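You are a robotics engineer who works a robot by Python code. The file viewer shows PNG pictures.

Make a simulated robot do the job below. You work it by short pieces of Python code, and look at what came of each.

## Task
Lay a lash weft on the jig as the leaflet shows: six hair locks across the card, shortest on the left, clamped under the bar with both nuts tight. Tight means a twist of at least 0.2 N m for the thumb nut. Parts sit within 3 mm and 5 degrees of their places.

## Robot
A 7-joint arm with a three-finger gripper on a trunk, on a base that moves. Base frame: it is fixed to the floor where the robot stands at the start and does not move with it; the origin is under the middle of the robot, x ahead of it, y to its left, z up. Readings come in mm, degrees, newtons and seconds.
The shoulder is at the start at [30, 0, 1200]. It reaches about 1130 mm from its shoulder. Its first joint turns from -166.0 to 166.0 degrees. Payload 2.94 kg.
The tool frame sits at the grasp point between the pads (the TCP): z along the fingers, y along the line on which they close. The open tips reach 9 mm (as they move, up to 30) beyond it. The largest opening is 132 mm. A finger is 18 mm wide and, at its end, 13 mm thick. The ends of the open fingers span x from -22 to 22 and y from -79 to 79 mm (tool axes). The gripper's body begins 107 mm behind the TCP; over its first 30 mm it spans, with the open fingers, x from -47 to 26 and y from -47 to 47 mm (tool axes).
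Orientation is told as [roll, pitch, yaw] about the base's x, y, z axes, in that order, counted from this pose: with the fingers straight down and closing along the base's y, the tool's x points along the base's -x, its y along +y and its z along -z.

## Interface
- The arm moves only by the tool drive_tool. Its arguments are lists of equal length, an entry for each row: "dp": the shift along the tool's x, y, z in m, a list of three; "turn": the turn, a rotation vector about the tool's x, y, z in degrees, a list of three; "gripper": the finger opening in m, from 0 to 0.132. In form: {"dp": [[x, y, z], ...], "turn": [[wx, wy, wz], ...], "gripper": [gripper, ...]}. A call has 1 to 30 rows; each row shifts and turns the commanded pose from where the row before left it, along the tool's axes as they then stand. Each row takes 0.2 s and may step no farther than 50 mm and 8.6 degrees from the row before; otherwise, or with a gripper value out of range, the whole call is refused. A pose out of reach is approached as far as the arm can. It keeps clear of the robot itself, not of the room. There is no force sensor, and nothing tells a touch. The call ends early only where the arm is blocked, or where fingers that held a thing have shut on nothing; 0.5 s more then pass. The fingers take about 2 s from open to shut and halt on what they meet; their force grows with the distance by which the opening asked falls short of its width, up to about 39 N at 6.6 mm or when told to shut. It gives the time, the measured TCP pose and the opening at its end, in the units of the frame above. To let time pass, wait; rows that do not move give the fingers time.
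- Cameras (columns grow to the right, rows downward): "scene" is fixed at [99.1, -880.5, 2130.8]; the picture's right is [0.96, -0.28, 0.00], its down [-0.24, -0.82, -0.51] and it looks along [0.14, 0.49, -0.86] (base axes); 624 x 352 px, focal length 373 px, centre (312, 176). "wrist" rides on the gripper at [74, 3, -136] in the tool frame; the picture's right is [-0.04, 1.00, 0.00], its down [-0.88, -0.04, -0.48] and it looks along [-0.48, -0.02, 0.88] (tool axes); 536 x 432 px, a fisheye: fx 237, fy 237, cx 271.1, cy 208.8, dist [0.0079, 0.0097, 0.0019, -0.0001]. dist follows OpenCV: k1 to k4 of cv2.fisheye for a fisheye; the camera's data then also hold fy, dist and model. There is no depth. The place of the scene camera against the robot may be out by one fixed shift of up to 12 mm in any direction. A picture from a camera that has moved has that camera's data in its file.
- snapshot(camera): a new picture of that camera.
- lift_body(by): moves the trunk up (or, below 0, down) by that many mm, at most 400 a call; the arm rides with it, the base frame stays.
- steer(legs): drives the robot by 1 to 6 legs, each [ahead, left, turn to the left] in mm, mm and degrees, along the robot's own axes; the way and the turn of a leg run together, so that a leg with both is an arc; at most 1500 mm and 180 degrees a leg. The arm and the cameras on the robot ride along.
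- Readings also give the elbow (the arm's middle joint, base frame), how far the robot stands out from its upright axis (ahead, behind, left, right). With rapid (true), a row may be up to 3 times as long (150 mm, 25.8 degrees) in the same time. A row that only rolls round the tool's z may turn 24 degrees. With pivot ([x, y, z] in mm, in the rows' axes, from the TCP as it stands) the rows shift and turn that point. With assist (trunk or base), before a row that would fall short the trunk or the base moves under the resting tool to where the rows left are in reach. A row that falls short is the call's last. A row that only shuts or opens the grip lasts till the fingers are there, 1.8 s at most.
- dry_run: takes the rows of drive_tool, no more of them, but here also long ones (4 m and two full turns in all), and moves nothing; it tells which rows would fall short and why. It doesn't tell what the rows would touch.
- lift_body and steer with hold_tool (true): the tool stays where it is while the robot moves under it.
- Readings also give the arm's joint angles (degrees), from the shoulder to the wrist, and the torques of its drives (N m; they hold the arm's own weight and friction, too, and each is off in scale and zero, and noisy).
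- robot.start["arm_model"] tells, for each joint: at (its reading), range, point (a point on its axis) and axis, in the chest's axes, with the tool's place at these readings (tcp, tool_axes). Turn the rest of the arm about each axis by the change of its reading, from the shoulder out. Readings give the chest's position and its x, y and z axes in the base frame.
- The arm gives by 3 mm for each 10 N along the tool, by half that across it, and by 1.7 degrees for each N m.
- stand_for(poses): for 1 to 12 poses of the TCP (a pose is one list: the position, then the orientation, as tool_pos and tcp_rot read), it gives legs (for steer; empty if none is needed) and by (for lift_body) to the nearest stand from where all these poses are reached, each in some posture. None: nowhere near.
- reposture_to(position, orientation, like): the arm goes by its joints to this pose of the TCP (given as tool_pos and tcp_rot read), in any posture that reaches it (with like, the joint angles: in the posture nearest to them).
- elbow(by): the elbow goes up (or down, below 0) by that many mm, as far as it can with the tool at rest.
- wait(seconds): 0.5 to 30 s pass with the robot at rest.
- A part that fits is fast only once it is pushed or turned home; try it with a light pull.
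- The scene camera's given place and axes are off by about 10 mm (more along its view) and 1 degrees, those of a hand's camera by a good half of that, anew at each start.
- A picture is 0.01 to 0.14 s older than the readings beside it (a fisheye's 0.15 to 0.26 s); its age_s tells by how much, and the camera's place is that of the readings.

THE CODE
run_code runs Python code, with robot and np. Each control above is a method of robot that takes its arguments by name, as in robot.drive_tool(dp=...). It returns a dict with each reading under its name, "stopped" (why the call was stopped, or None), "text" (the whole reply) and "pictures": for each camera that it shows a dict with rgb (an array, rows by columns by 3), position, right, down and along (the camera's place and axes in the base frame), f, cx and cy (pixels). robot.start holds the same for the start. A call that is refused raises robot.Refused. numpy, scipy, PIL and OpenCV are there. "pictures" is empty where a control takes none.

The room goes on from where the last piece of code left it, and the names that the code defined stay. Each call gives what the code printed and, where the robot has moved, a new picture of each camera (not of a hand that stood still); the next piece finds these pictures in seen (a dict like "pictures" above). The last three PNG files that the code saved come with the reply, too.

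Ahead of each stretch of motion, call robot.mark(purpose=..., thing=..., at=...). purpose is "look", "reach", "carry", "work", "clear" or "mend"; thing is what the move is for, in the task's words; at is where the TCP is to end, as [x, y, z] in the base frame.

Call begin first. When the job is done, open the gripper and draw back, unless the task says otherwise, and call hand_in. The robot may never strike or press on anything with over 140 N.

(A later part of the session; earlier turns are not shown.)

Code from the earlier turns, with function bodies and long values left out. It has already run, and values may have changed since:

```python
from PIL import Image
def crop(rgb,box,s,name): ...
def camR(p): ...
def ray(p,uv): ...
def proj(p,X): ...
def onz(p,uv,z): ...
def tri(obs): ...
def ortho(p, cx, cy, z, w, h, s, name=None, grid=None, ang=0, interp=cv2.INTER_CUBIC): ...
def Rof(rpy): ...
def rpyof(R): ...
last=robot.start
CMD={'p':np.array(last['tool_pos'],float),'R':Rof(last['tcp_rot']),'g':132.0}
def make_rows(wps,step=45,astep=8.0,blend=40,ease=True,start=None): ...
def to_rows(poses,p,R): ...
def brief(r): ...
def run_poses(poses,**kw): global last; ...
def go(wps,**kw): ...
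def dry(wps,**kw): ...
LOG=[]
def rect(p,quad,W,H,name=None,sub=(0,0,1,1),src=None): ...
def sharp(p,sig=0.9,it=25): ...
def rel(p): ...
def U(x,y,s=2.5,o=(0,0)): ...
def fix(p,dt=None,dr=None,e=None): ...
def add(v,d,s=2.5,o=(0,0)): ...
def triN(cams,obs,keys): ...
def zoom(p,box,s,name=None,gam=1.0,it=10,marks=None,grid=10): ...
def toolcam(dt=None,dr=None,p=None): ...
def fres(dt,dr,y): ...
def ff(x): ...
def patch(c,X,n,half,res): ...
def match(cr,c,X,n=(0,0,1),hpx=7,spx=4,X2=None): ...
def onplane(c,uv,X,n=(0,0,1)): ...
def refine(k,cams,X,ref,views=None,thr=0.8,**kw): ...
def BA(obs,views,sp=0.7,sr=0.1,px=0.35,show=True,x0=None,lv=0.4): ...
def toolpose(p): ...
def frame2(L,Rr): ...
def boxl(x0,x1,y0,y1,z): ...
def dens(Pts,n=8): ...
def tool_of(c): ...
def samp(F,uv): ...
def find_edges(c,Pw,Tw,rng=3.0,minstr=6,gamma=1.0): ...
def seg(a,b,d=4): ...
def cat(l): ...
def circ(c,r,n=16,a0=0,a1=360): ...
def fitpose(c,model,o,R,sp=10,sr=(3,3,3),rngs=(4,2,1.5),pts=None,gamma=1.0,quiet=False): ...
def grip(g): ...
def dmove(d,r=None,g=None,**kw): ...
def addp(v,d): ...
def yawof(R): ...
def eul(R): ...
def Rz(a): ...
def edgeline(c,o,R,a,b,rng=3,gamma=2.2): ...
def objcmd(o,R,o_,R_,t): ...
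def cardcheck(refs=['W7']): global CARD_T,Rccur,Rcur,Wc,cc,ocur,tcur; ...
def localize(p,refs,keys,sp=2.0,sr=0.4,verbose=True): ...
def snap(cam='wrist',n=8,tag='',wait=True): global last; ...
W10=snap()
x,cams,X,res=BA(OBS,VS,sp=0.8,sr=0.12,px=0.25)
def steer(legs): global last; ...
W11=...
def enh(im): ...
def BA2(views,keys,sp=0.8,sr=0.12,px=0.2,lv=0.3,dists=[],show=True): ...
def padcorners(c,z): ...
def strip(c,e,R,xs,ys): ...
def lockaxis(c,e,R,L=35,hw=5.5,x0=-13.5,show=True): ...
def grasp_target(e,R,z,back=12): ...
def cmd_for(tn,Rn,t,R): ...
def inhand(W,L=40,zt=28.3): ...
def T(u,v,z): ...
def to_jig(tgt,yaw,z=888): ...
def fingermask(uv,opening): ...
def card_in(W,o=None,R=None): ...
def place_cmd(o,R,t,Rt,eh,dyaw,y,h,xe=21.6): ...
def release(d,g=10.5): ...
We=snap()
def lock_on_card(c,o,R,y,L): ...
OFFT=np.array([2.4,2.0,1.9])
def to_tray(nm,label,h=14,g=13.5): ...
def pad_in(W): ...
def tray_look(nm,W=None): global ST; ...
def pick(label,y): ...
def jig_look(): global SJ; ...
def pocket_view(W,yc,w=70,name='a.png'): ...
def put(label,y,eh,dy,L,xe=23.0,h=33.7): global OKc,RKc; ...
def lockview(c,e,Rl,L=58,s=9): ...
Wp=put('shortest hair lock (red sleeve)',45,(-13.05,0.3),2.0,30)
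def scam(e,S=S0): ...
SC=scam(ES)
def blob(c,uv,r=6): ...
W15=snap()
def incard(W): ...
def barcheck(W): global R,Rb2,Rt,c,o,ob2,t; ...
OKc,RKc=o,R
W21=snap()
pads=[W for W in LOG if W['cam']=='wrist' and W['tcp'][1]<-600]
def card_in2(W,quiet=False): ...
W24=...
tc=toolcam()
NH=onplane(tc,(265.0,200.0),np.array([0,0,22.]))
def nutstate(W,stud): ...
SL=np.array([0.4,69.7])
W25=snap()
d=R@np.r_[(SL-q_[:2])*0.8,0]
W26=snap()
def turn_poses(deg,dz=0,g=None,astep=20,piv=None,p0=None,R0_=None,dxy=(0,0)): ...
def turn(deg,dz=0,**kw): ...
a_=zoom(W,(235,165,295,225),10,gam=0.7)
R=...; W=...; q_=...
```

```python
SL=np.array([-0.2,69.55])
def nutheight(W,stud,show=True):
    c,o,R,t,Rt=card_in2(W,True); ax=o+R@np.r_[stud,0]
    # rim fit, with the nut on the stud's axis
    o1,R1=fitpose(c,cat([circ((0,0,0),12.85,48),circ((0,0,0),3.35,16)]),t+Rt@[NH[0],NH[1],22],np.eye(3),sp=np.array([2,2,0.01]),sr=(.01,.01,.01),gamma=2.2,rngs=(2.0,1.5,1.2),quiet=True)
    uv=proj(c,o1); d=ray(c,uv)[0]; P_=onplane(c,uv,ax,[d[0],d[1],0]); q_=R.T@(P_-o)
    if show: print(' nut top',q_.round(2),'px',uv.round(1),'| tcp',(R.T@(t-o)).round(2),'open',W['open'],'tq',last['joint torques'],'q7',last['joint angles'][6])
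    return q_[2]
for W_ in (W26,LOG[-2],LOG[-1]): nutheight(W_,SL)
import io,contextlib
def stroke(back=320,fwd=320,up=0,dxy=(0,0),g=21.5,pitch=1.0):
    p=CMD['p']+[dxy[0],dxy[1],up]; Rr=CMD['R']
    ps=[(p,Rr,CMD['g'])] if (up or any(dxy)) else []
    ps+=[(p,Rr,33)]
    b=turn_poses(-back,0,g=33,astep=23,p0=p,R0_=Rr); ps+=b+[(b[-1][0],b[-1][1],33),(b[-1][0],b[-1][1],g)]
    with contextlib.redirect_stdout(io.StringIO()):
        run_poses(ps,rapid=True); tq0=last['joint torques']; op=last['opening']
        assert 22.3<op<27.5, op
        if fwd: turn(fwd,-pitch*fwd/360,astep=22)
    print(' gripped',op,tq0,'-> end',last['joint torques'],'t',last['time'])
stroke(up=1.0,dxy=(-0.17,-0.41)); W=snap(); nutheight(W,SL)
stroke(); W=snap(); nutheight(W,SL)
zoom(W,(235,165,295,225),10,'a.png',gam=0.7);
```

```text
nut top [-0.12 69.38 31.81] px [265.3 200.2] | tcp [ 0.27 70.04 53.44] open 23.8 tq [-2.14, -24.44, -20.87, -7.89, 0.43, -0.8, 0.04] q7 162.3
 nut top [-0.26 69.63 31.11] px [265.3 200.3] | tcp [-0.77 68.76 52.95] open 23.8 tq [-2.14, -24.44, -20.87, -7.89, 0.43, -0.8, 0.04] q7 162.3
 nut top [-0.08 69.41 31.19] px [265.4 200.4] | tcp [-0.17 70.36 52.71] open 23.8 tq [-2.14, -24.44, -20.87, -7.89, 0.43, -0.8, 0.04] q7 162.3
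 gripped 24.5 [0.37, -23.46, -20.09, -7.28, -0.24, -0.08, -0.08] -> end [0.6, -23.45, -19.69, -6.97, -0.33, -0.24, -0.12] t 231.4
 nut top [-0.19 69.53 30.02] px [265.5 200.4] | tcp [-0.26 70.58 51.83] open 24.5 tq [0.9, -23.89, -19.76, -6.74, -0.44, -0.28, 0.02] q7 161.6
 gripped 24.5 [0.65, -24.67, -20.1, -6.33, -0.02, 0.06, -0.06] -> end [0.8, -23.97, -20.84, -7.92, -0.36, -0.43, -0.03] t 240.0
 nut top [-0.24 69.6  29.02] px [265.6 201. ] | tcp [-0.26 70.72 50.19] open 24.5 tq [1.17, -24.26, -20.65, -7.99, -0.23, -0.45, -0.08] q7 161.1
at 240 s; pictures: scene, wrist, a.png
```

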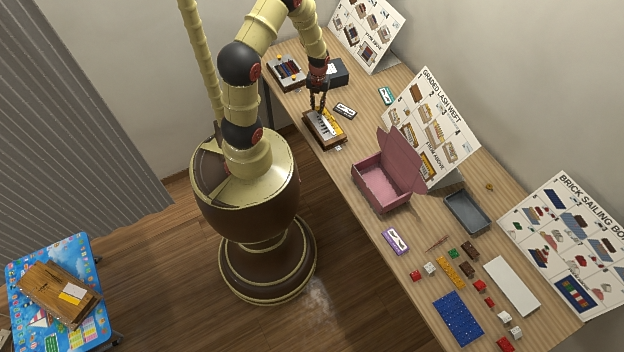

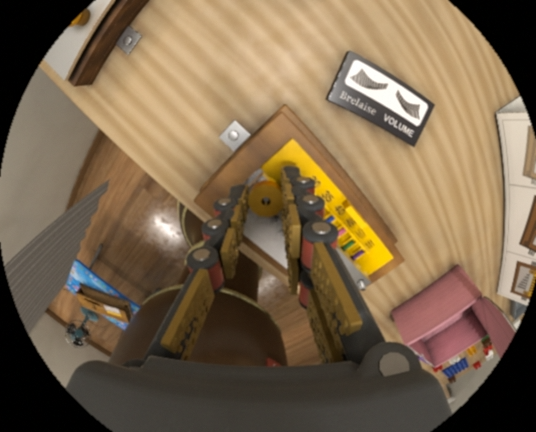

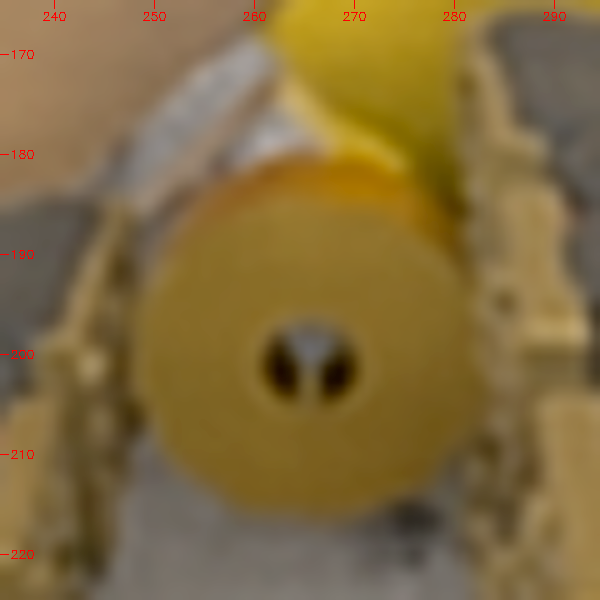

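```python
def barend(W,yy=-70):
    c,o,R,t,Rt=card_in2(W,True); oo=o+R@[0,yy,0]; return ortho(sharp(c,it=10),oo[0],oo[1],o[2]+13,44,36,8,grid=8,ang=yawof(R))
ims=[barend(W)]
for i in range(3):
    stroke(up=0.4 if i==0 else 0,dxy=(-0.12,0.08) if i==0 else (0,0)); W=snap(); hN=nutheight(W,SL); ims.append(barend(W))
    if hN<26.8 or abs(last['joint torques'][6])>0.2: break
Image.fromarray(np.hstack(ims)).save('a.png')
```

```text
gripped 24.5 [1.83, -24.15, -20.29, -6.46, -0.54, 0.35, 0.0] -> end [0.93, -25.93, -21.6, -8.14, -0.27, -0.59, -0.01] t 249.3
 nut top [-0.2  69.55 28.15] px [265.6 200.8] | tcp [-0.37 70.47 49.19] open 24.5 tq [0.83, -25.55, -21.67, -8.21, -0.16, -0.61, -0.08] q7 160.6
 gripped 24.5 [1.26, -24.05, -19.3, -6.27, -0.37, -0.03, -0.09] -> end [0.25, -27.26, -22.6, -8.56, -0.16, -0.82, 0.04] t 258.6
 nut top [-0.2  69.55 27.6 ] px [265.5 201. ] | tcp [-0.83 70.12 47.06] open 24.5 tq [0.07, -26.9, -22.65, -9.09, -0.04, -0.72, 0.05] q7 161.7
 gripped 24.7 [-1.0, -25.39, -20.37, -6.8, -0.01, 0.09, -0.04] -> end [-0.33, -25.46, -21.58, -8.35, 0.04, -0.5, 0.03] t 267.8
 nut top [-0.22 69.57 27.61] px [265.4 201. ] | tcp [-0.76 70.13 47.04] open 24.3 tq [-0.42, -26.06, -22.45, -8.89, -0.03, -0.79, -0.03] q7 161.5
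at 268 s; pictures: scene, wrist, a.png
```

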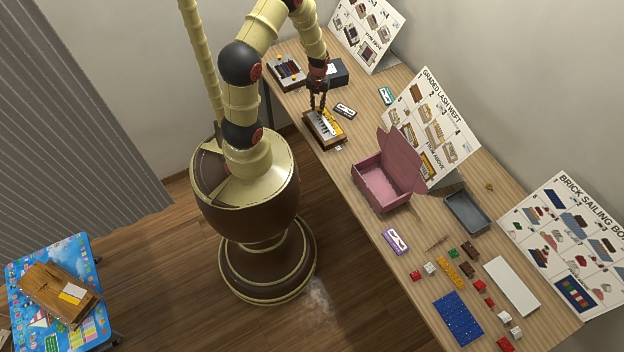

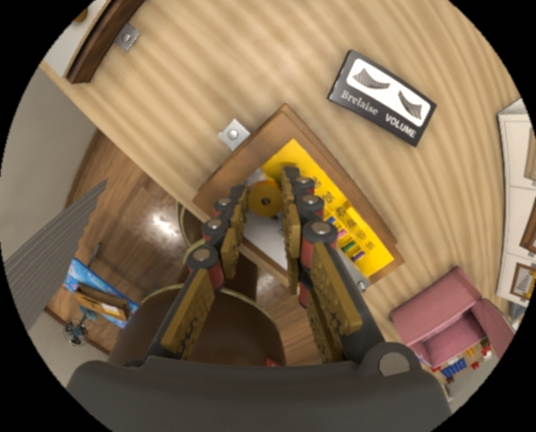

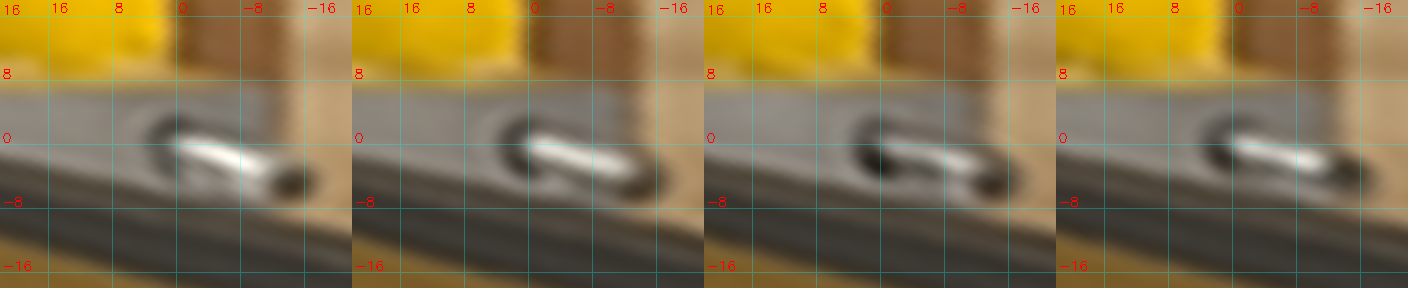

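```python
WS=[w for w in LOG if w['cam']=='wrist'][-8:]
ims=[]
for w in WS:
    c,o,R,t,Rt=card_in2(w,True); print(t.round(1),'card',o.round(2),'cmd',w['cmd'][0].round(1),'rot',w['rot'],'open',w['open'])
    ims.append(zoom(w,(245,178,287,220),9,gam=0.6,it=20))
Image.fromarray(np.vstack([np.hstack(ims[:4]),np.hstack(ims[4:])])).save('a.png')
Image.fromarray(np.hstack([zoom(w,(257,192,274,209),14,gam=0.6,it=20,grid=5) for w in WS[2:]])).save('b.png')
```

```text
[436.9 171.7 878.7] card [451.96 103.23 825.33] cmd [436.9 170.6 874.2] rot [   0.     0.1 -159.5] open 23.8
[438.1 170.7 877.9] card [453.76 103.7  824.96] cmd [436.4 169.5 873.2] rot [-0.1 -0.3 40. ] open 23.8
[436.9 171.5 877.7] card [452.32 102.84 825.09] cmd [436.5 170.7 872.7] rot [   0.2    0.  -119.7] open 23.8
[437.2 171.9 877.5] card [452.78 103.07 825.74] cmd [436.3 170.3 872.8] rot [   0.     0.2 -119.8] open 24.5
[436.9 172.5 874.7] card [452.49 103.6  824.5 ] cmd [436.3 170.3 871.9] rot [   0.     0.2 -119.6] open 24.5
[438.1 172.  874.2] card [453.78 103.33 825.06] cmd [436.2 170.4 871.4] rot [  -0.1    0.4 -119.6] open 24.5
[436.6 172.3 871.7] card [452.62 104.02 824.71] cmd [436.2 170.4 870.6] rot [   0.3    0.2 -119.7] open 24.5
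[435.7 172.2 872. ] card [451.5  103.84 824.98] cmd [436.2 170.4 869.7] rot [   0.    -0.2 -119.2] open 24.3
at 268 s; pictures: a.png, b.png
```

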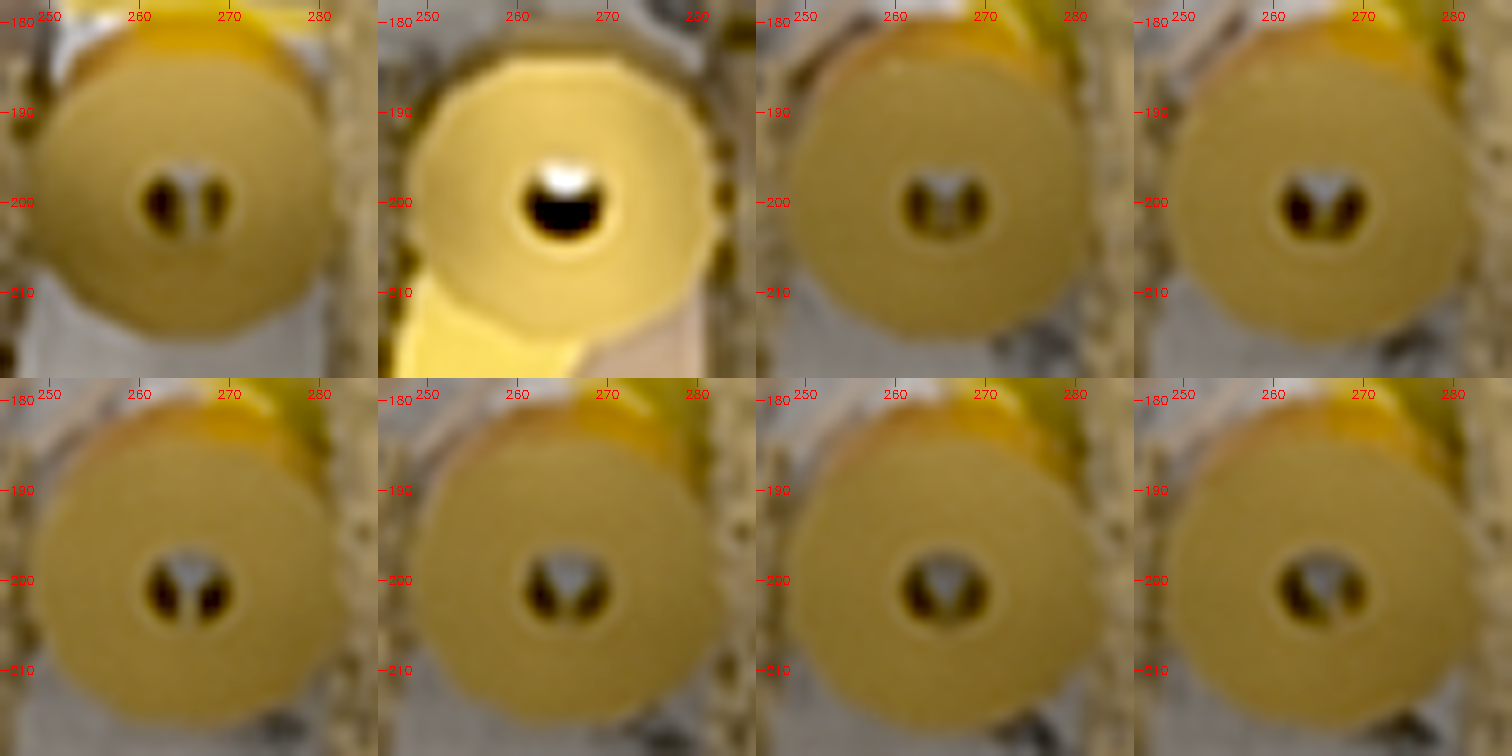

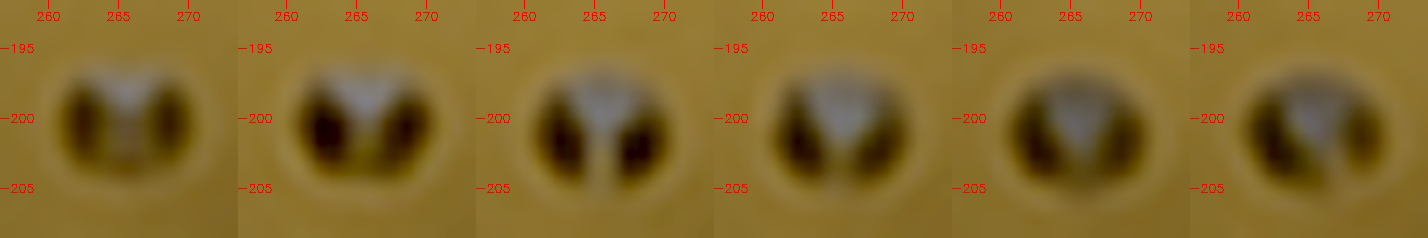

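```python
robot.mark(purpose='clear',thing='left thumb nut',at=[445,90,945])
p=CMD['p']+[0,0,1.5]; Rn=CMD['R']
ps=[(p,Rn,21.5),(p,Rn,34)]+make_rows([(p+[0,0,35],None,40),((443,130,935),(0,0,-50),42),((444,88,942),(0,0,12),42)],step=20,astep=15,blend=15,start=dict(p=p,R=Rn,g=34))
run_poses(ps,rapid=True)
W27=snap(); c,o,R,t,Rt=card_in2(W27); zoom(W27,(190,100,390,215),7,'a.png',gam=0.9)
obs=[]
for w in pads:
    cw=fix(w); uv=proj(cw,[1003,-369,791]); obs.append((cw,uv))
obs=[(fix(pads[4]),(466.2,292.0)),(fix(pads[7]),(441.3,306.6))]
print([onz(a,b,792) for a,b in obs],onz(SC,U(903,917,7,(360,55)),792))
print('ear',tri([(cams['W1'],U(245,240)),(SC,(240+558/3,578/3))]))
print('foot',onz(fix(W11),U(1228,632),779),'wall foot',onz(fix(W11),[U(1072,797),U(1330,722)],779))
```

```text
t 272.3 pos [447.0, 90.2, 943.0] rot [0.2, 0.0, 12.9] open 40.1 stop None
  q [-32.4, 0.5, 42.4, 109.9, 0.4, 26.9, 19.1] tq [0.02, -20.03, -19.85, -7.72, 0.01, 0.09, -0.08] base [67.6, -130.9, -0.0] chest [70.7, -131.1, 1201.9] elbow [250.0, -35.3, 1561.7]
  cmd [444.  88. 942.] [ 0.  0. 12.] 42.0
 card [453.685 104.142 825.43 ] [ 0.026  0.11  12.323] | tcp in card [ -9.436 -12.177 118.533] rel rpy [ 0.111 -0.077  0.386]
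[array([[1005.512, -364.641,  792.   ]]), array([[1004.947, -365.131,  792.   ]])] [[1002.439 -364.553  792.   ]]
ear (array([ 678.201, -386.241,  943.369]), [array([ 0.2, -4.3]), array([ 1.4, -0.4])])
foot [[ 930.512 -299.208  779.   ]] wall foot [[1122.288 -346.663  779.   ]
 [1044.366  105.636  779.   ]]
at 273 s; pictures: scene, wrist, a.png
```

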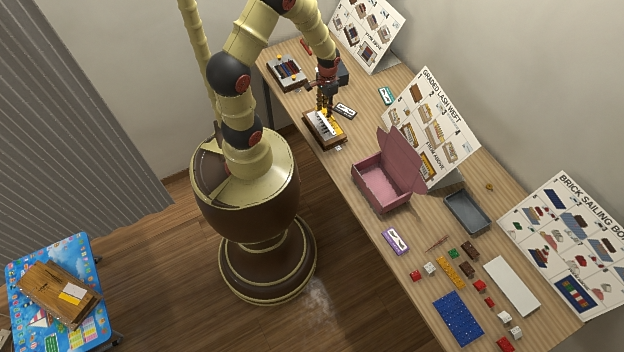

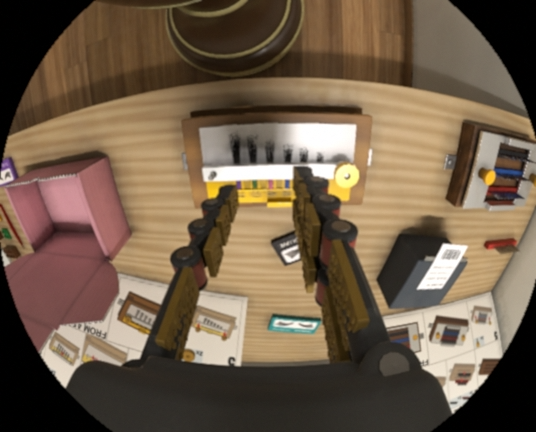

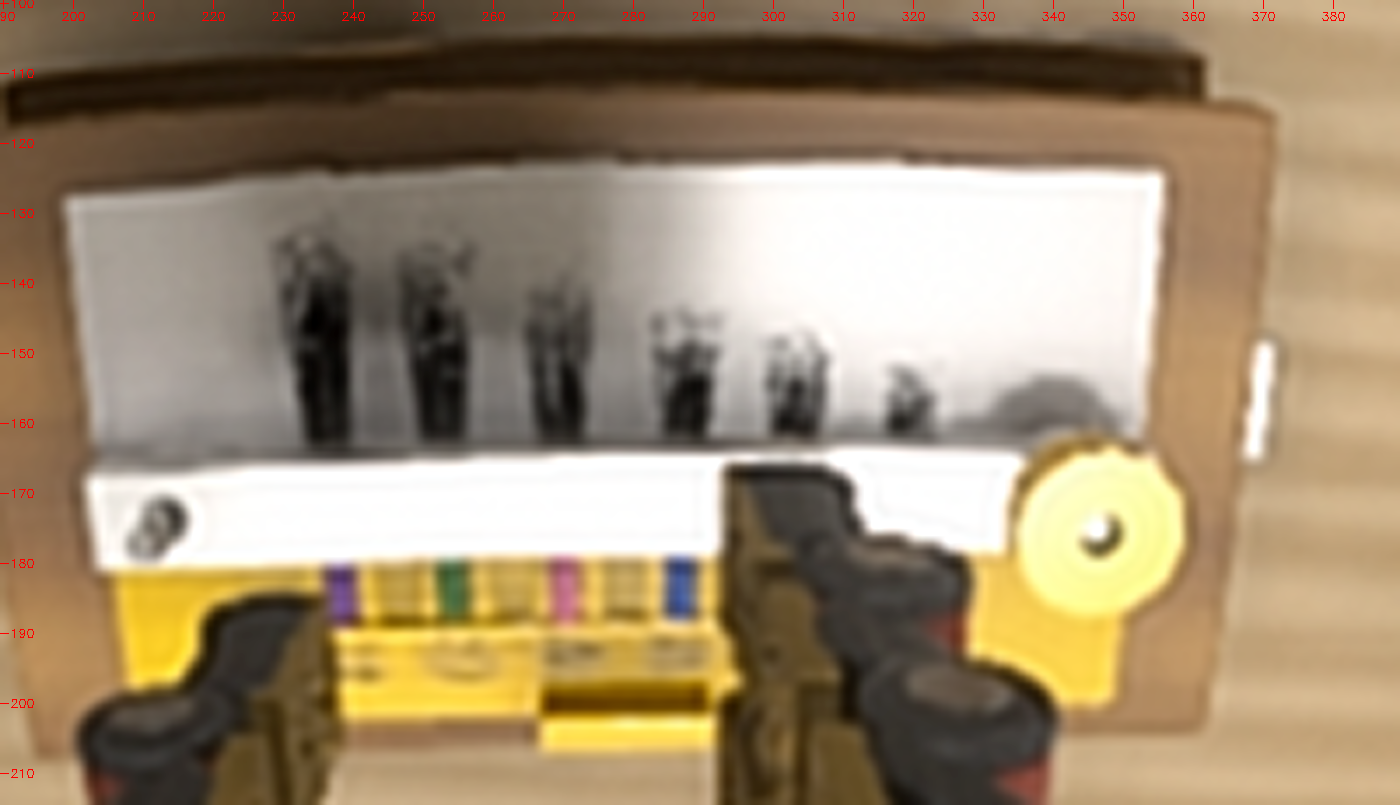

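```python
N2=np.array([1005.,-365,792])
robot.mark(purpose='reach',thing='second thumb nut',at=[1005,-365,814])
steer([[105,-429,0]])
wp=[((595,-480,942),None,40),((770,-505,935),None,40),((935,-398,915),None,40),(N2+[0,0,85]-OFFT,None,40),(N2+[0,0,50]-OFFT,None,40)]
r=dry(wp+[(N2+[0,0,20]-OFFT,None,40)],step=35,blend=30)
if 'every row is in reach' in r['text']:
    go(wp,step=35,blend=30)
    W28=snap(); brief(last); zoom(W28,(215,135,315,235),9,'a.png',gam=0.8)
```

```text
t 275.3 pos [551.9, -338.1, 944.2] rot [0.3, -0.1, 12.8] open 40.1 stop None
  q [-32.6, 0.4, 42.4, 110.0, 0.4, 26.9, 19.4] tq [-0.57, -19.09, -19.52, -8.2, 0.09, -0.01, -0.06] base [171.1, -556.4, 0.0] chest [178.0, -560.9, 1202.4] elbow [360.8, -463.0, 1564.8]
  cmd [ 547.5 -337.5  942. ] [ 0.  0. 12.] 42.0
22 rows
every row is in reach
t 280.5 pos [1008.0, -359.5, 843.0] rot [0.2, 0.0, 12.8] open 40.1 stop None
  q [-13.8, 69.2, 12.7, 35.8, 0.2, 61.8, 0.9] tq [0.02, -45.84, -27.78, -12.62, 0.08, 0.04, -0.07] base [171.1, -556.4, 0.0] chest [181.8, -557.1, 1202.2] elbow [624.5, -455.8, 1273.9]
  cmd [1002.6 -367.   840.1] [ 0.  0. 12.] 40.0
t 281.0 pos [1007.9, -359.5, 842.5] rot [0.2, 0.0, 12.8] open 40.1 stop None
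  q [-13.8, 69.3, 12.7, 35.8, 0.2, 61.9, 0.9] tq [-0.17, -47.06, -27.18, -12.17, -0.01, -0.01, -0.05] base [171.1, -556.4, 0.0] chest [181.9, -557.1, 1202.1] elbow [624.5, -455.8, 1273.9]
  cmd [1002.6 -367.   840.1] [ 0.  0. 12.] 40.0
at 281 s; pictures: scene, wrist, a.png
```

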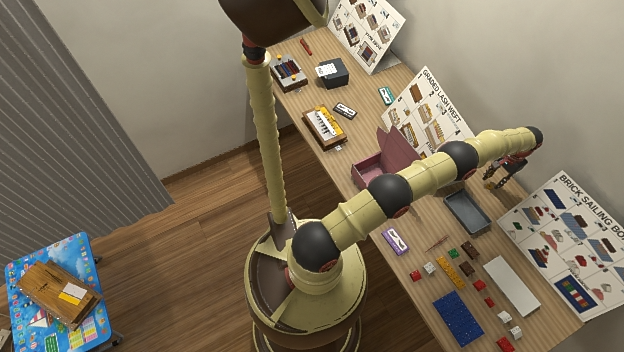

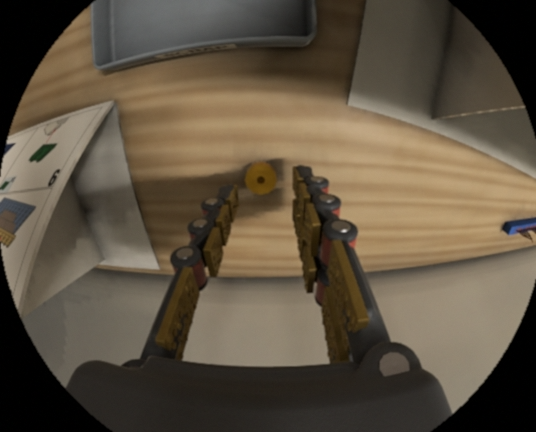

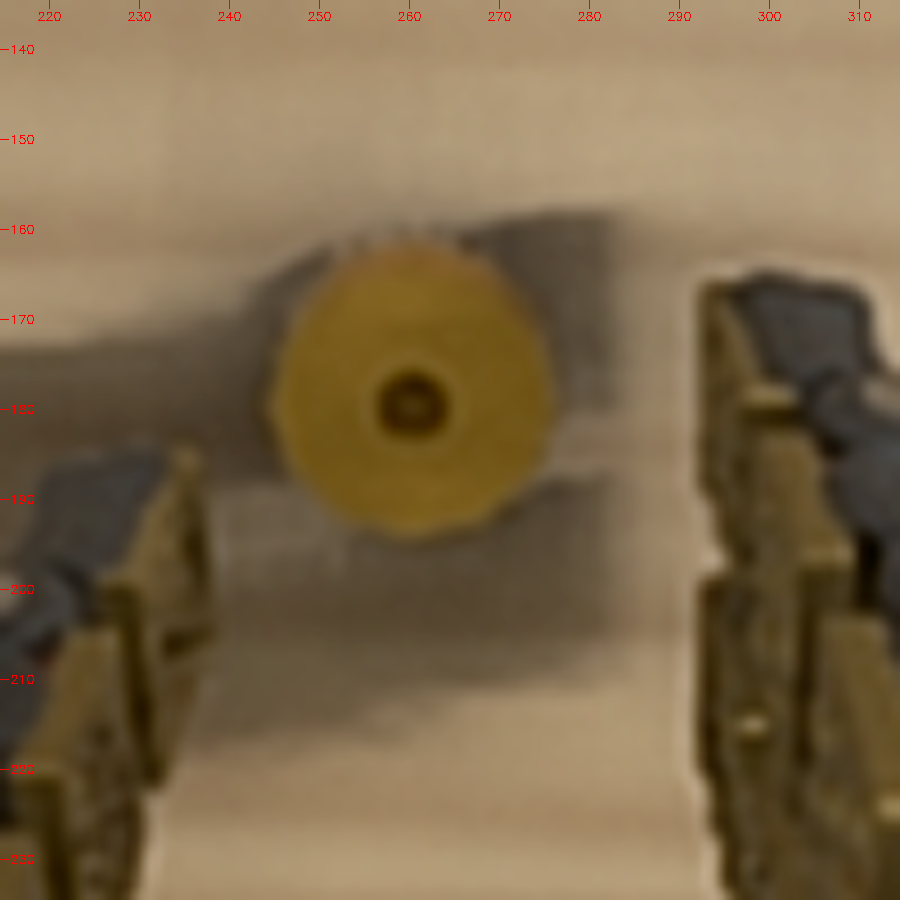

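```python
c=fix(W28); t,Rt=tool_of(c); Xn=np.array([0,0,792.]); n_=onplane(c,blob(c,(260.3,179.6),7),Xn); print(n_,Rt.T@(n_-t))
p,Rn=cmd_for(n_+[0,0,22.0],Rof((0,0,12.8)),t,Rt); print(p-CMD['p'])
go([(p+[0,0,15],Rn,36),(p,Rn,36)],step=8,blend=4)
W29=snap(); c=fix(W29); t,Rt=tool_of(c); h=blob(c,proj(c,n_),7); e_=Rt.T@(onplane(c,h,Xn)-t); print(h,e_,last['joint torques'])
assert np.abs(e_[:2]).max()<2
grip(0); assert 20<last['opening']<29
robot.mark(purpose='carry',thing='second thumb nut',at=[468,35,880])
OFF3=np.array([-2.0,4.5,4.0]); SR=np.array([0.2,-70.3]); pj=OKc+RKc@[*SR,25.5+34.5+9]-OFF3
go([(CMD['p']+[0,0,70],None,None),((935,-398,920),None,None),((770,-505,940),None,None),((590,-490,945),(0,0,50),None),(T(455,-400,945),(0,0,90),None),(T(458,-200,942),(0,0,110),None)],step=35,blend=30)
ps=make_rows([(pj+[0,0,48],(0,0,180),None),(pj+[0,0,10],(0,0,224),None),(pj,None,None)],step=20,astep=15,blend=10); run_poses(ps,rapid=True)
W30=snap(); brief(last); card_in2(W30); zoom(W30,(215,135,315,235),9,'a.png',gam=0.8);
```

```text
[1005.587 -364.424  792.   ] [ 3.911 -4.014 50.477]
[ -2.975  -4.621 -28.489]
t 282.5 pos [1004.5, -363.6, 813.1] rot [0.2, 0.4, 12.7] open 36.6 stop None
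  q [-13.6, 71.3, 13.0, 35.1, 0.1, 60.4, 0.8] tq [0.25, -45.15, -27.67, -12.64, -0.09, 0.06, -0.04] base [171.1, -556.4, 0.0] chest [182.0, -557.1, 1202.2] elbow [630.8, -457.7, 1256.2]
  cmd [ 999.625 -371.621  811.611] [-0.183 -0.012 12.075] 36.0
[263.728 199.759] [ 0.145 -0.461 21.089] [-0.45, -47.01, -27.35, -12.52, 0.01, 0.03, -0.02]
t 284.2 pos [1004.4, -363.7, 812.9] rot [-0.2, -0.1, 12.8] open 24.5 stop None
  q [-13.7, 70.8, 13.4, 35.6, -0.2, 59.7, 1.0] tq [0.28, -46.44, -28.07, -13.06, 0.0, 0.17, -0.03] base [171.1, -556.4, 0.0] chest [182.0, -557.1, 1202.1] elbow [627.2, -457.2, 1259.4]
  cmd [ 999.625 -371.621  811.611] [-0.183 -0.012 12.075] 0
t 291.2 pos [491.6, -97.5, 944.5] rot [-0.3, -0.1, 110.9] open 24.5 stop None
  q [-58.0, 14.9, 37.1, 91.6, 0.0, 35.8, -52.9] tq [0.01, -27.58, -23.04, -9.42, -0.06, 0.14, -0.09] base [171.1, -556.4, 0.0] chest [175.9, -555.7, 1202.1] elbow [342.8, -339.8, 1523.4]
  cmd [490.263 -96.986 942.   ] [  0.   0. 110.] 0.0
t 294.1 pos [470.7, 30.2, 893.6] rot [-0.4, 0.2, -135.3] open 23.9 stop None
  q [-65.5, 31.8, 32.8, 74.7, 0.4, 40.1, -159.4] tq [-0.28, -35.8, -24.85, -10.38, 0.01, -0.08, 0.02] base [171.1, -556.4, 0.0] chest [178.6, -553.0, 1202.7] elbow [344.2, -253.8, 1453.6]
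  cmd [470.313  29.943 890.628] [   0.    0. -136.] 0.0
t 294.6 pos [470.6, 30.1, 893.7] rot [-0.4, 0.2, -135.4] open 23.9 stop None
  q [-65.5, 31.8, 32.8, 74.7, 0.4, 40.1, -159.4] tq [-0.17, -34.76, -24.9, -10.33, -0.08, 0.1, -0.04] base [171.1, -556.4, 0.0] chest [178.6, -553.1, 1202.7] elbow [344.2, -253.8, 1453.6]
  cmd [470.313  29.943 890.628] [   0.    0. -136.] 0.0
 card [452.174 104.662 825.858] [ 0.019 -0.056 12.464] | tcp in card [  1.234 -76.695  68.37 ] rel rpy [  -0.401    0.11  -147.863]
at 295 s; pictures: scene, wrist, a.png
```

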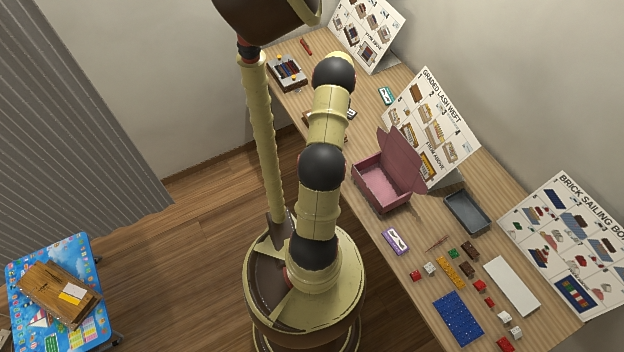

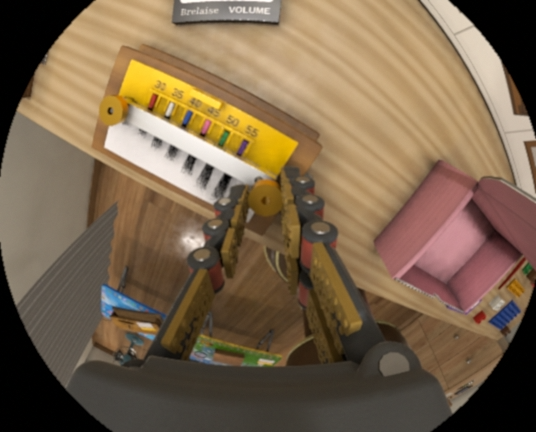

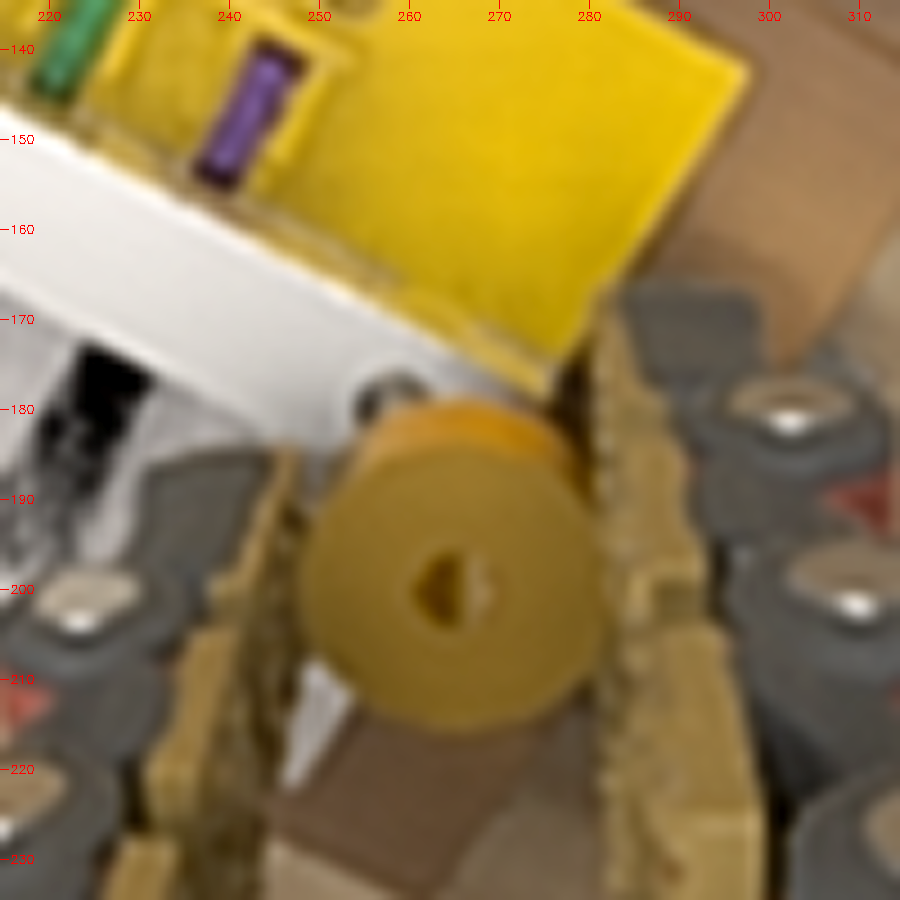

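```python
def incard2(W):
    c,o,R,t,Rt=card_in2(W,True); Rc=R.T@camR(c); q_=dict(c); q_.update(position=R.T@(c['position']-o),right=Rc[:,0],down=Rc[:,1],along=Rc[:,2]); return q_
print(onz(incard2(W27),(210.6,176.8),25.5))
rows=[np.hstack([ortho(sharp(incard2(w),it=10),0,-70,zz,16,16,14,grid=8,ang=1e-6) for w in (W21,W27,W24,W26,WS[1],W30)]) for zz in (25.5,13)]
Image.fromarray(np.vstack(rows)).save('b.png')
NH=onplane(toolcam(),(265.3,200.5),np.array([0,0,21.3])); print(NH)
SR=np.array([0.1,-70.3]); q_,R=nutstate(W30,SR); d=R@np.r_[SR-q_[:2],0]
Rn=Rof((0.3,-0.15,-136))
go([(CMD['p']+d-[0,0,2],Rn,None),(CMD['p']+d-[0,0,q_[2]-27],Rn,None)],step=3,blend=1.5)
W31=snap(); q_,R=nutstate(W31,SR)
```

```text
[[ -1.65 -69.8   25.5 ]]
[-0.582  0.618 21.3  ]
 nut bottom vs stud [ 0.9  -6.99] height 33.57 cmd h 64.77 rpy [  -0.4    0.2 -135.4] open 23.9 tq [-0.17, -34.76, -24.9, -10.33, -0.08, 0.1, -0.04] q7 -159.4
t 296.0 pos [468.7, 34.5, 887.3] rot [0.0, 0.3, -135.4] open 23.9 stop None
  q [-66.2, 32.9, 32.6, 73.8, -0.4, 40.1, -158.2] tq [0.01, -36.58, -24.65, -9.91, -0.08, -0.06, -0.01] base [171.1, -556.4, 0.0] chest [178.6, -553.0, 1202.7] elbow [340.6, -248.9, 1447.2]
  cmd [467.93   36.57  884.065] [   0.3    -0.15 -136.  ] 0.0
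 nut bottom vs stud [-0.12 -0.99] height 27.24 cmd h 58.24 rpy [   0.     0.3 -135.4] open 23.9 tq [-0.3, -35.74, -24.57, -10.01, -0.09, 0.06, -0.04] q7 -158.2
at 297 s; pictures: scene, wrist, b.png
```

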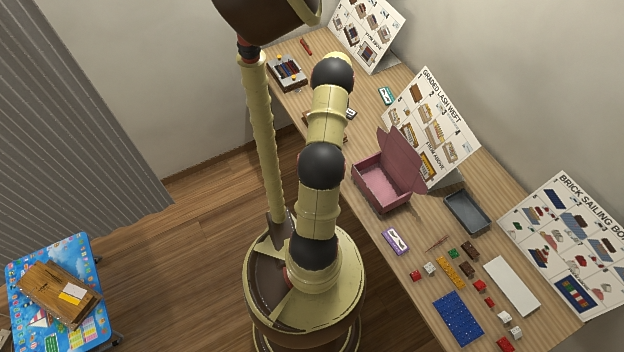

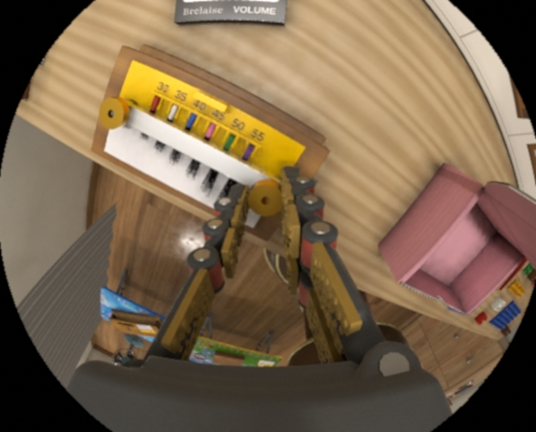

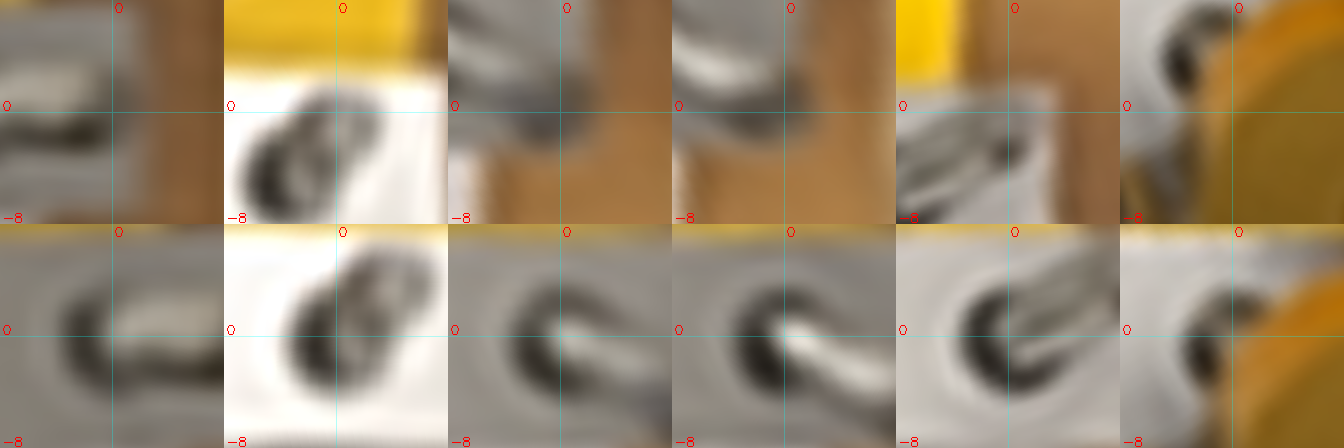

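```python
SR0=SR; SR=np.array([-0.4,-70.0]); d=R@np.r_[SR-q_[:2],0]; p=CMD['p']+d; Rn=CMD['R']
run_poses([(p,Rn,0),(p,Rn,0)]+[(p-[0,0,z],Rn,0) for z in (0.7,2,3.3,4.2)])
W32=snap(); q_,R=nutstate(W32,SR)
if q_[2]<24:
    d=R@np.r_[(SR-q_[:2])*0.8,0]
    go([(CMD['p']+d-[0,0,1],None,None),(CMD['p']+d-[0,0,q_[2]-17.0],None,None)],step=2,blend=0.7)
    W33=snap(); q_,R=nutstate(W33,SR)
zoom(LOG[-1],(235,165,295,225),10,'a.png',gam=0.7);
```

```text
t 297.8 pos [467.2, 36.1, 884.2] rot [0.1, 0.2, -135.4] open 23.9 stop None
  q [-66.3, 33.4, 32.5, 73.4, -0.5, 40.2, -158.0] tq [-1.09, -33.67, -23.7, -10.58, 0.01, -0.48, -0.02] base [171.1, -556.4, 0.0] chest [176.5, -553.8, 1202.2] elbow [342.7, -241.8, 1444.4]
  cmd [467.282  37.746 879.865] [   0.3    -0.15 -136.  ] 0
 nut bottom vs stud [-0.1  -0.19] height 24.57 cmd h 54.7 rpy [   0.1    0.3 -135.4] open 23.9 tq [-1.01, -33.66, -23.83, -10.35, 0.12, -0.51, -0.06] q7 -157.9
at 298 s; pictures: scene, wrist, a.png
```

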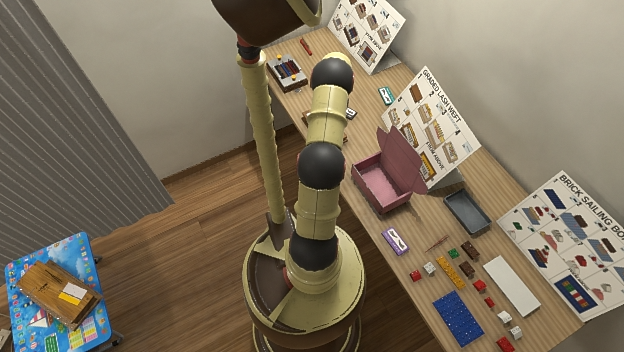

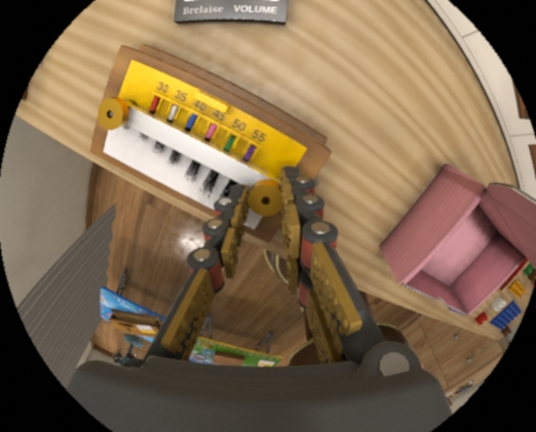

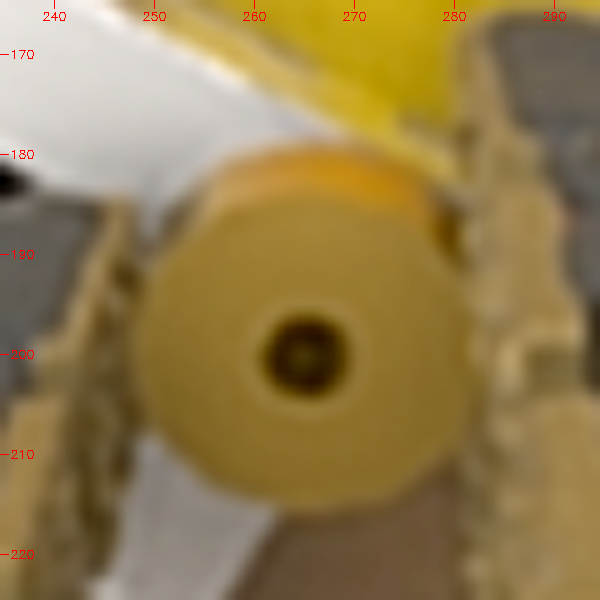

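```python
I3=np.eye(3); oz=np.array([0,0,-3.0])
for nm,w in dict(W10=W10,We=We,Wp=Wp,W15=W15,W21=W21,W24=W24,WS1=WS[1],WS4=WS[4],WS7=WS[7],W27=W27,W30=W30,W32=W32).items():
    cc_=incard2(w); out=[]
    for a,b in (((-58.5,-100,0),(-58.5,-50,0)),((-58.5,50,0),(-58.5,100,0)),((50,-100,0),(50,-50,0)),((50,50,0),(50,100,0)),((15,104.5,0),(46,104.5,0)),((15,-104.5,0),(46,-104.5,0))):
        try:
            e=edgeline(cc_,oz,I3,a,b,rng=2); out.append(f"{e['pos']:7.2f}({e['mad']:.2f})")
        except Exception: out.append('      --     ')
    print(nm,'frontR frontL backR backL left right',*out)
ims=[ortho(sharp(incard2(w),it=12),0,-70,13,50,40,10,grid=8,ang=1e-6) for w in (W27,W30,W32)]
Image.fromarray(np.hstack(ims)).save('a.png')
```

```text
W10 frontR frontL backR backL left right  -59.42(0.34)  -58.77(0.03)   50.38(0.10)   49.25(0.07)  104.51(0.11) -105.20(0.20)
We frontR frontL backR backL left right  -59.34(0.11)  -59.04(0.16)   49.82(0.13)   50.18(0.10)  103.28(0.11) -105.39(0.13)
Wp frontR frontL backR backL left right  -60.06(0.09)  -59.70(0.13)   49.40(0.10)   49.56(0.19)  104.35(0.14) -104.42(0.07)
W15 frontR frontL backR backL left right  -58.56(0.88)  -59.71(0.06)   50.48(0.54)   50.13(0.05)  104.48(0.12) -105.20(2.15)
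W21 frontR frontL backR backL left right  -57.04(0.13)  -60.05(0.07)   50.21(0.12)   49.92(0.04)  104.67(0.05) -104.26(0.08)
W24 frontR frontL backR backL left right  -59.12(0.18)  -59.08(0.11)   50.32(0.27)   49.15(0.06)  104.45(0.11) -104.41(0.12)
WS1 frontR frontL backR backL left right  -59.71(0.14)  -59.41(0.06)   48.77(0.04)   48.87(0.05)  103.82(0.03) -104.70(0.13)
WS4 frontR frontL backR backL left right  -57.65(0.64)  -59.20(0.06)   49.94(0.19)   48.75(0.04)  104.53(0.12) -103.68(0.06)
WS7 frontR frontL backR backL left right  -57.75(0.66)  -59.12(0.07)   50.34(0.09)   48.76(0.04)  104.25(0.09) -103.69(0.09)
W27 frontR frontL backR backL left right  -60.54(0.05)  -59.99(0.14)   49.65(0.18)   49.33(0.05)  104.13(0.13) -105.35(0.13)
W30 frontR frontL backR backL left right  -58.86(0.08)  -59.17(0.09)   48.92(0.05)   49.10(0.09)  103.29(0.10) -105.55(0.32)
W32 frontR frontL backR backL left right  -58.94(0.10)  -59.16(0.08)   48.94(0.14)   49.11(0.09)  103.35(0.09) -105.41(0.36)
at 298 s; pictures: a.png
```

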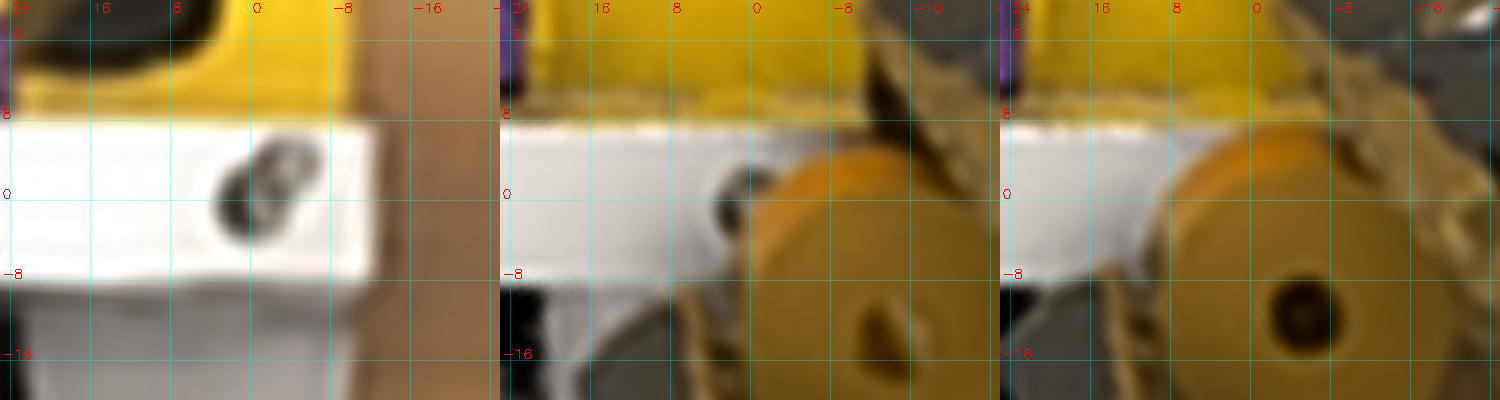

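```python
SR=np.array([0.0,-70.05]); p=CMD['p']+R@[0.55,-0.15,0]; Rn=CMD['R']
run_poses([(p+[0,0,z],Rn,0) for z in (1.5,2.5,2.5,1.5,0.3,-0.7)])
W33=snap(); q_,R=nutstate(W33,SR)
```

```text
t 299.7 pos [468.8, 37.7, 886.0] rot [0.1, 0.0, -135.4] open 23.9 stop None
  q [-66.1, 33.6, 32.3, 73.1, -0.2, 40.7, -158.3] tq [0.63, -30.86, -21.56, -8.43, -0.35, 0.01, -0.03] base [171.1, -556.4, 0.0] chest [176.1, -553.6, 1202.2] elbow [341.5, -245.0, 1443.2]
  cmd [467.852  37.718 879.166] [   0.3    -0.15 -136.  ] 0
 nut bottom vs stud [0.58 0.66] height 25.29 cmd h 52.89 rpy [   0.    -0.  -135.4] open 23.9 tq [0.98, -31.06, -21.18, -8.57, -0.3, 0.02, -0.05] q7 -158.4
at 300 s; pictures: scene, wrist
```

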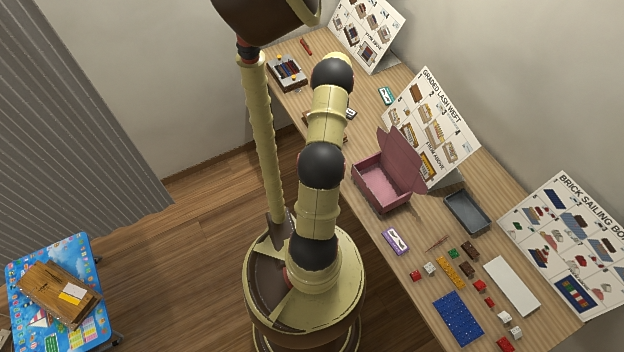

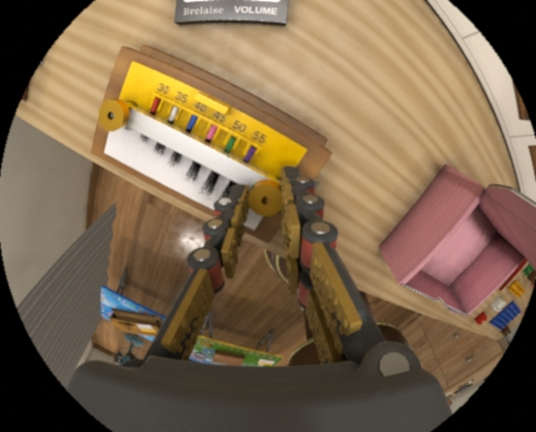

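```python
p=CMD['p'].copy(); Rn=CMD['R']; d=R@[-1.5,-1.4,0]
run_poses([(p+d*f,Rn,0) for f in (0.2,0.4,0.6,0.8,1,1)])
W34=snap(); q_,R=nutstate(W34,SR)
```

```text
t 302.0 pos [467.1, 34.9, 882.0] rot [0.2, 0.0, -135.5] open 23.9 stop None
  q [-66.2, 33.4, 32.6, 73.5, -0.3, 40.2, -158.1] tq [-0.35, -36.26, -24.22, -9.33, -0.03, 0.24, -0.06] base [171.1, -556.4, 0.0] chest [177.8, -552.4, 1202.8] elbow [343.9, -244.9, 1440.3]
  cmd [466.69   36.027 879.163] [   0.3    -0.15 -136.  ] 0
 nut bottom vs stud [-1.08 -1.4 ] height 22.13 cmd h 53.25 rpy [   0.1    0.  -135.4] open 23.9 tq [0.0, -35.95, -24.75, -9.68, -0.09, 0.32, 0.01] q7 -158.2
at 302 s; pictures: scene, wrist
```

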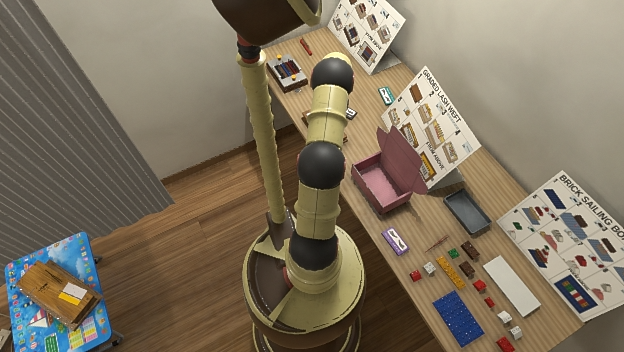

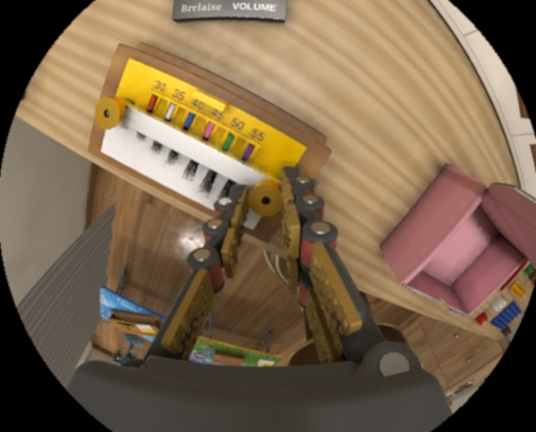

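```python
SR=np.array([-0.8,-70.9]); d=R@[0.3,0.5,0]
go([(CMD['p']+d-[0,0,1],None,None),(CMD['p']+d-[0,0,5.2],None,None)],step=2,blend=0.7)
W35=snap(); q_,R=nutstate(W35,SR); zoom(W35,(235,165,295,225),10,'a.png',gam=0.7);
```

```text
t 303.5 pos [468.4, 35.1, 878.8] rot [0.2, -0.1, -135.4] open 23.9 stop None
  q [-66.2, 34.1, 32.6, 73.0, -0.3, 40.2, -158.2] tq [-1.38, -34.63, -24.32, -10.38, 0.04, -0.5, 0.02] base [171.1, -556.4, 0.0] chest [177.3, -553.8, 1203.1] elbow [346.6, -239.6, 1438.4]
  cmd [466.875  36.58  873.964] [   0.3    -0.15 -136.  ] 0.0
 nut bottom vs stud [0.34 0.  ] height 18.17 cmd h 48.39 rpy [   0.3   -0.1 -135.5] open 23.9 tq [-1.1, -34.61, -24.53, -10.91, 0.11, -0.51, 0.01] q7 -158.1
at 304 s; pictures: scene, wrist, a.png
```

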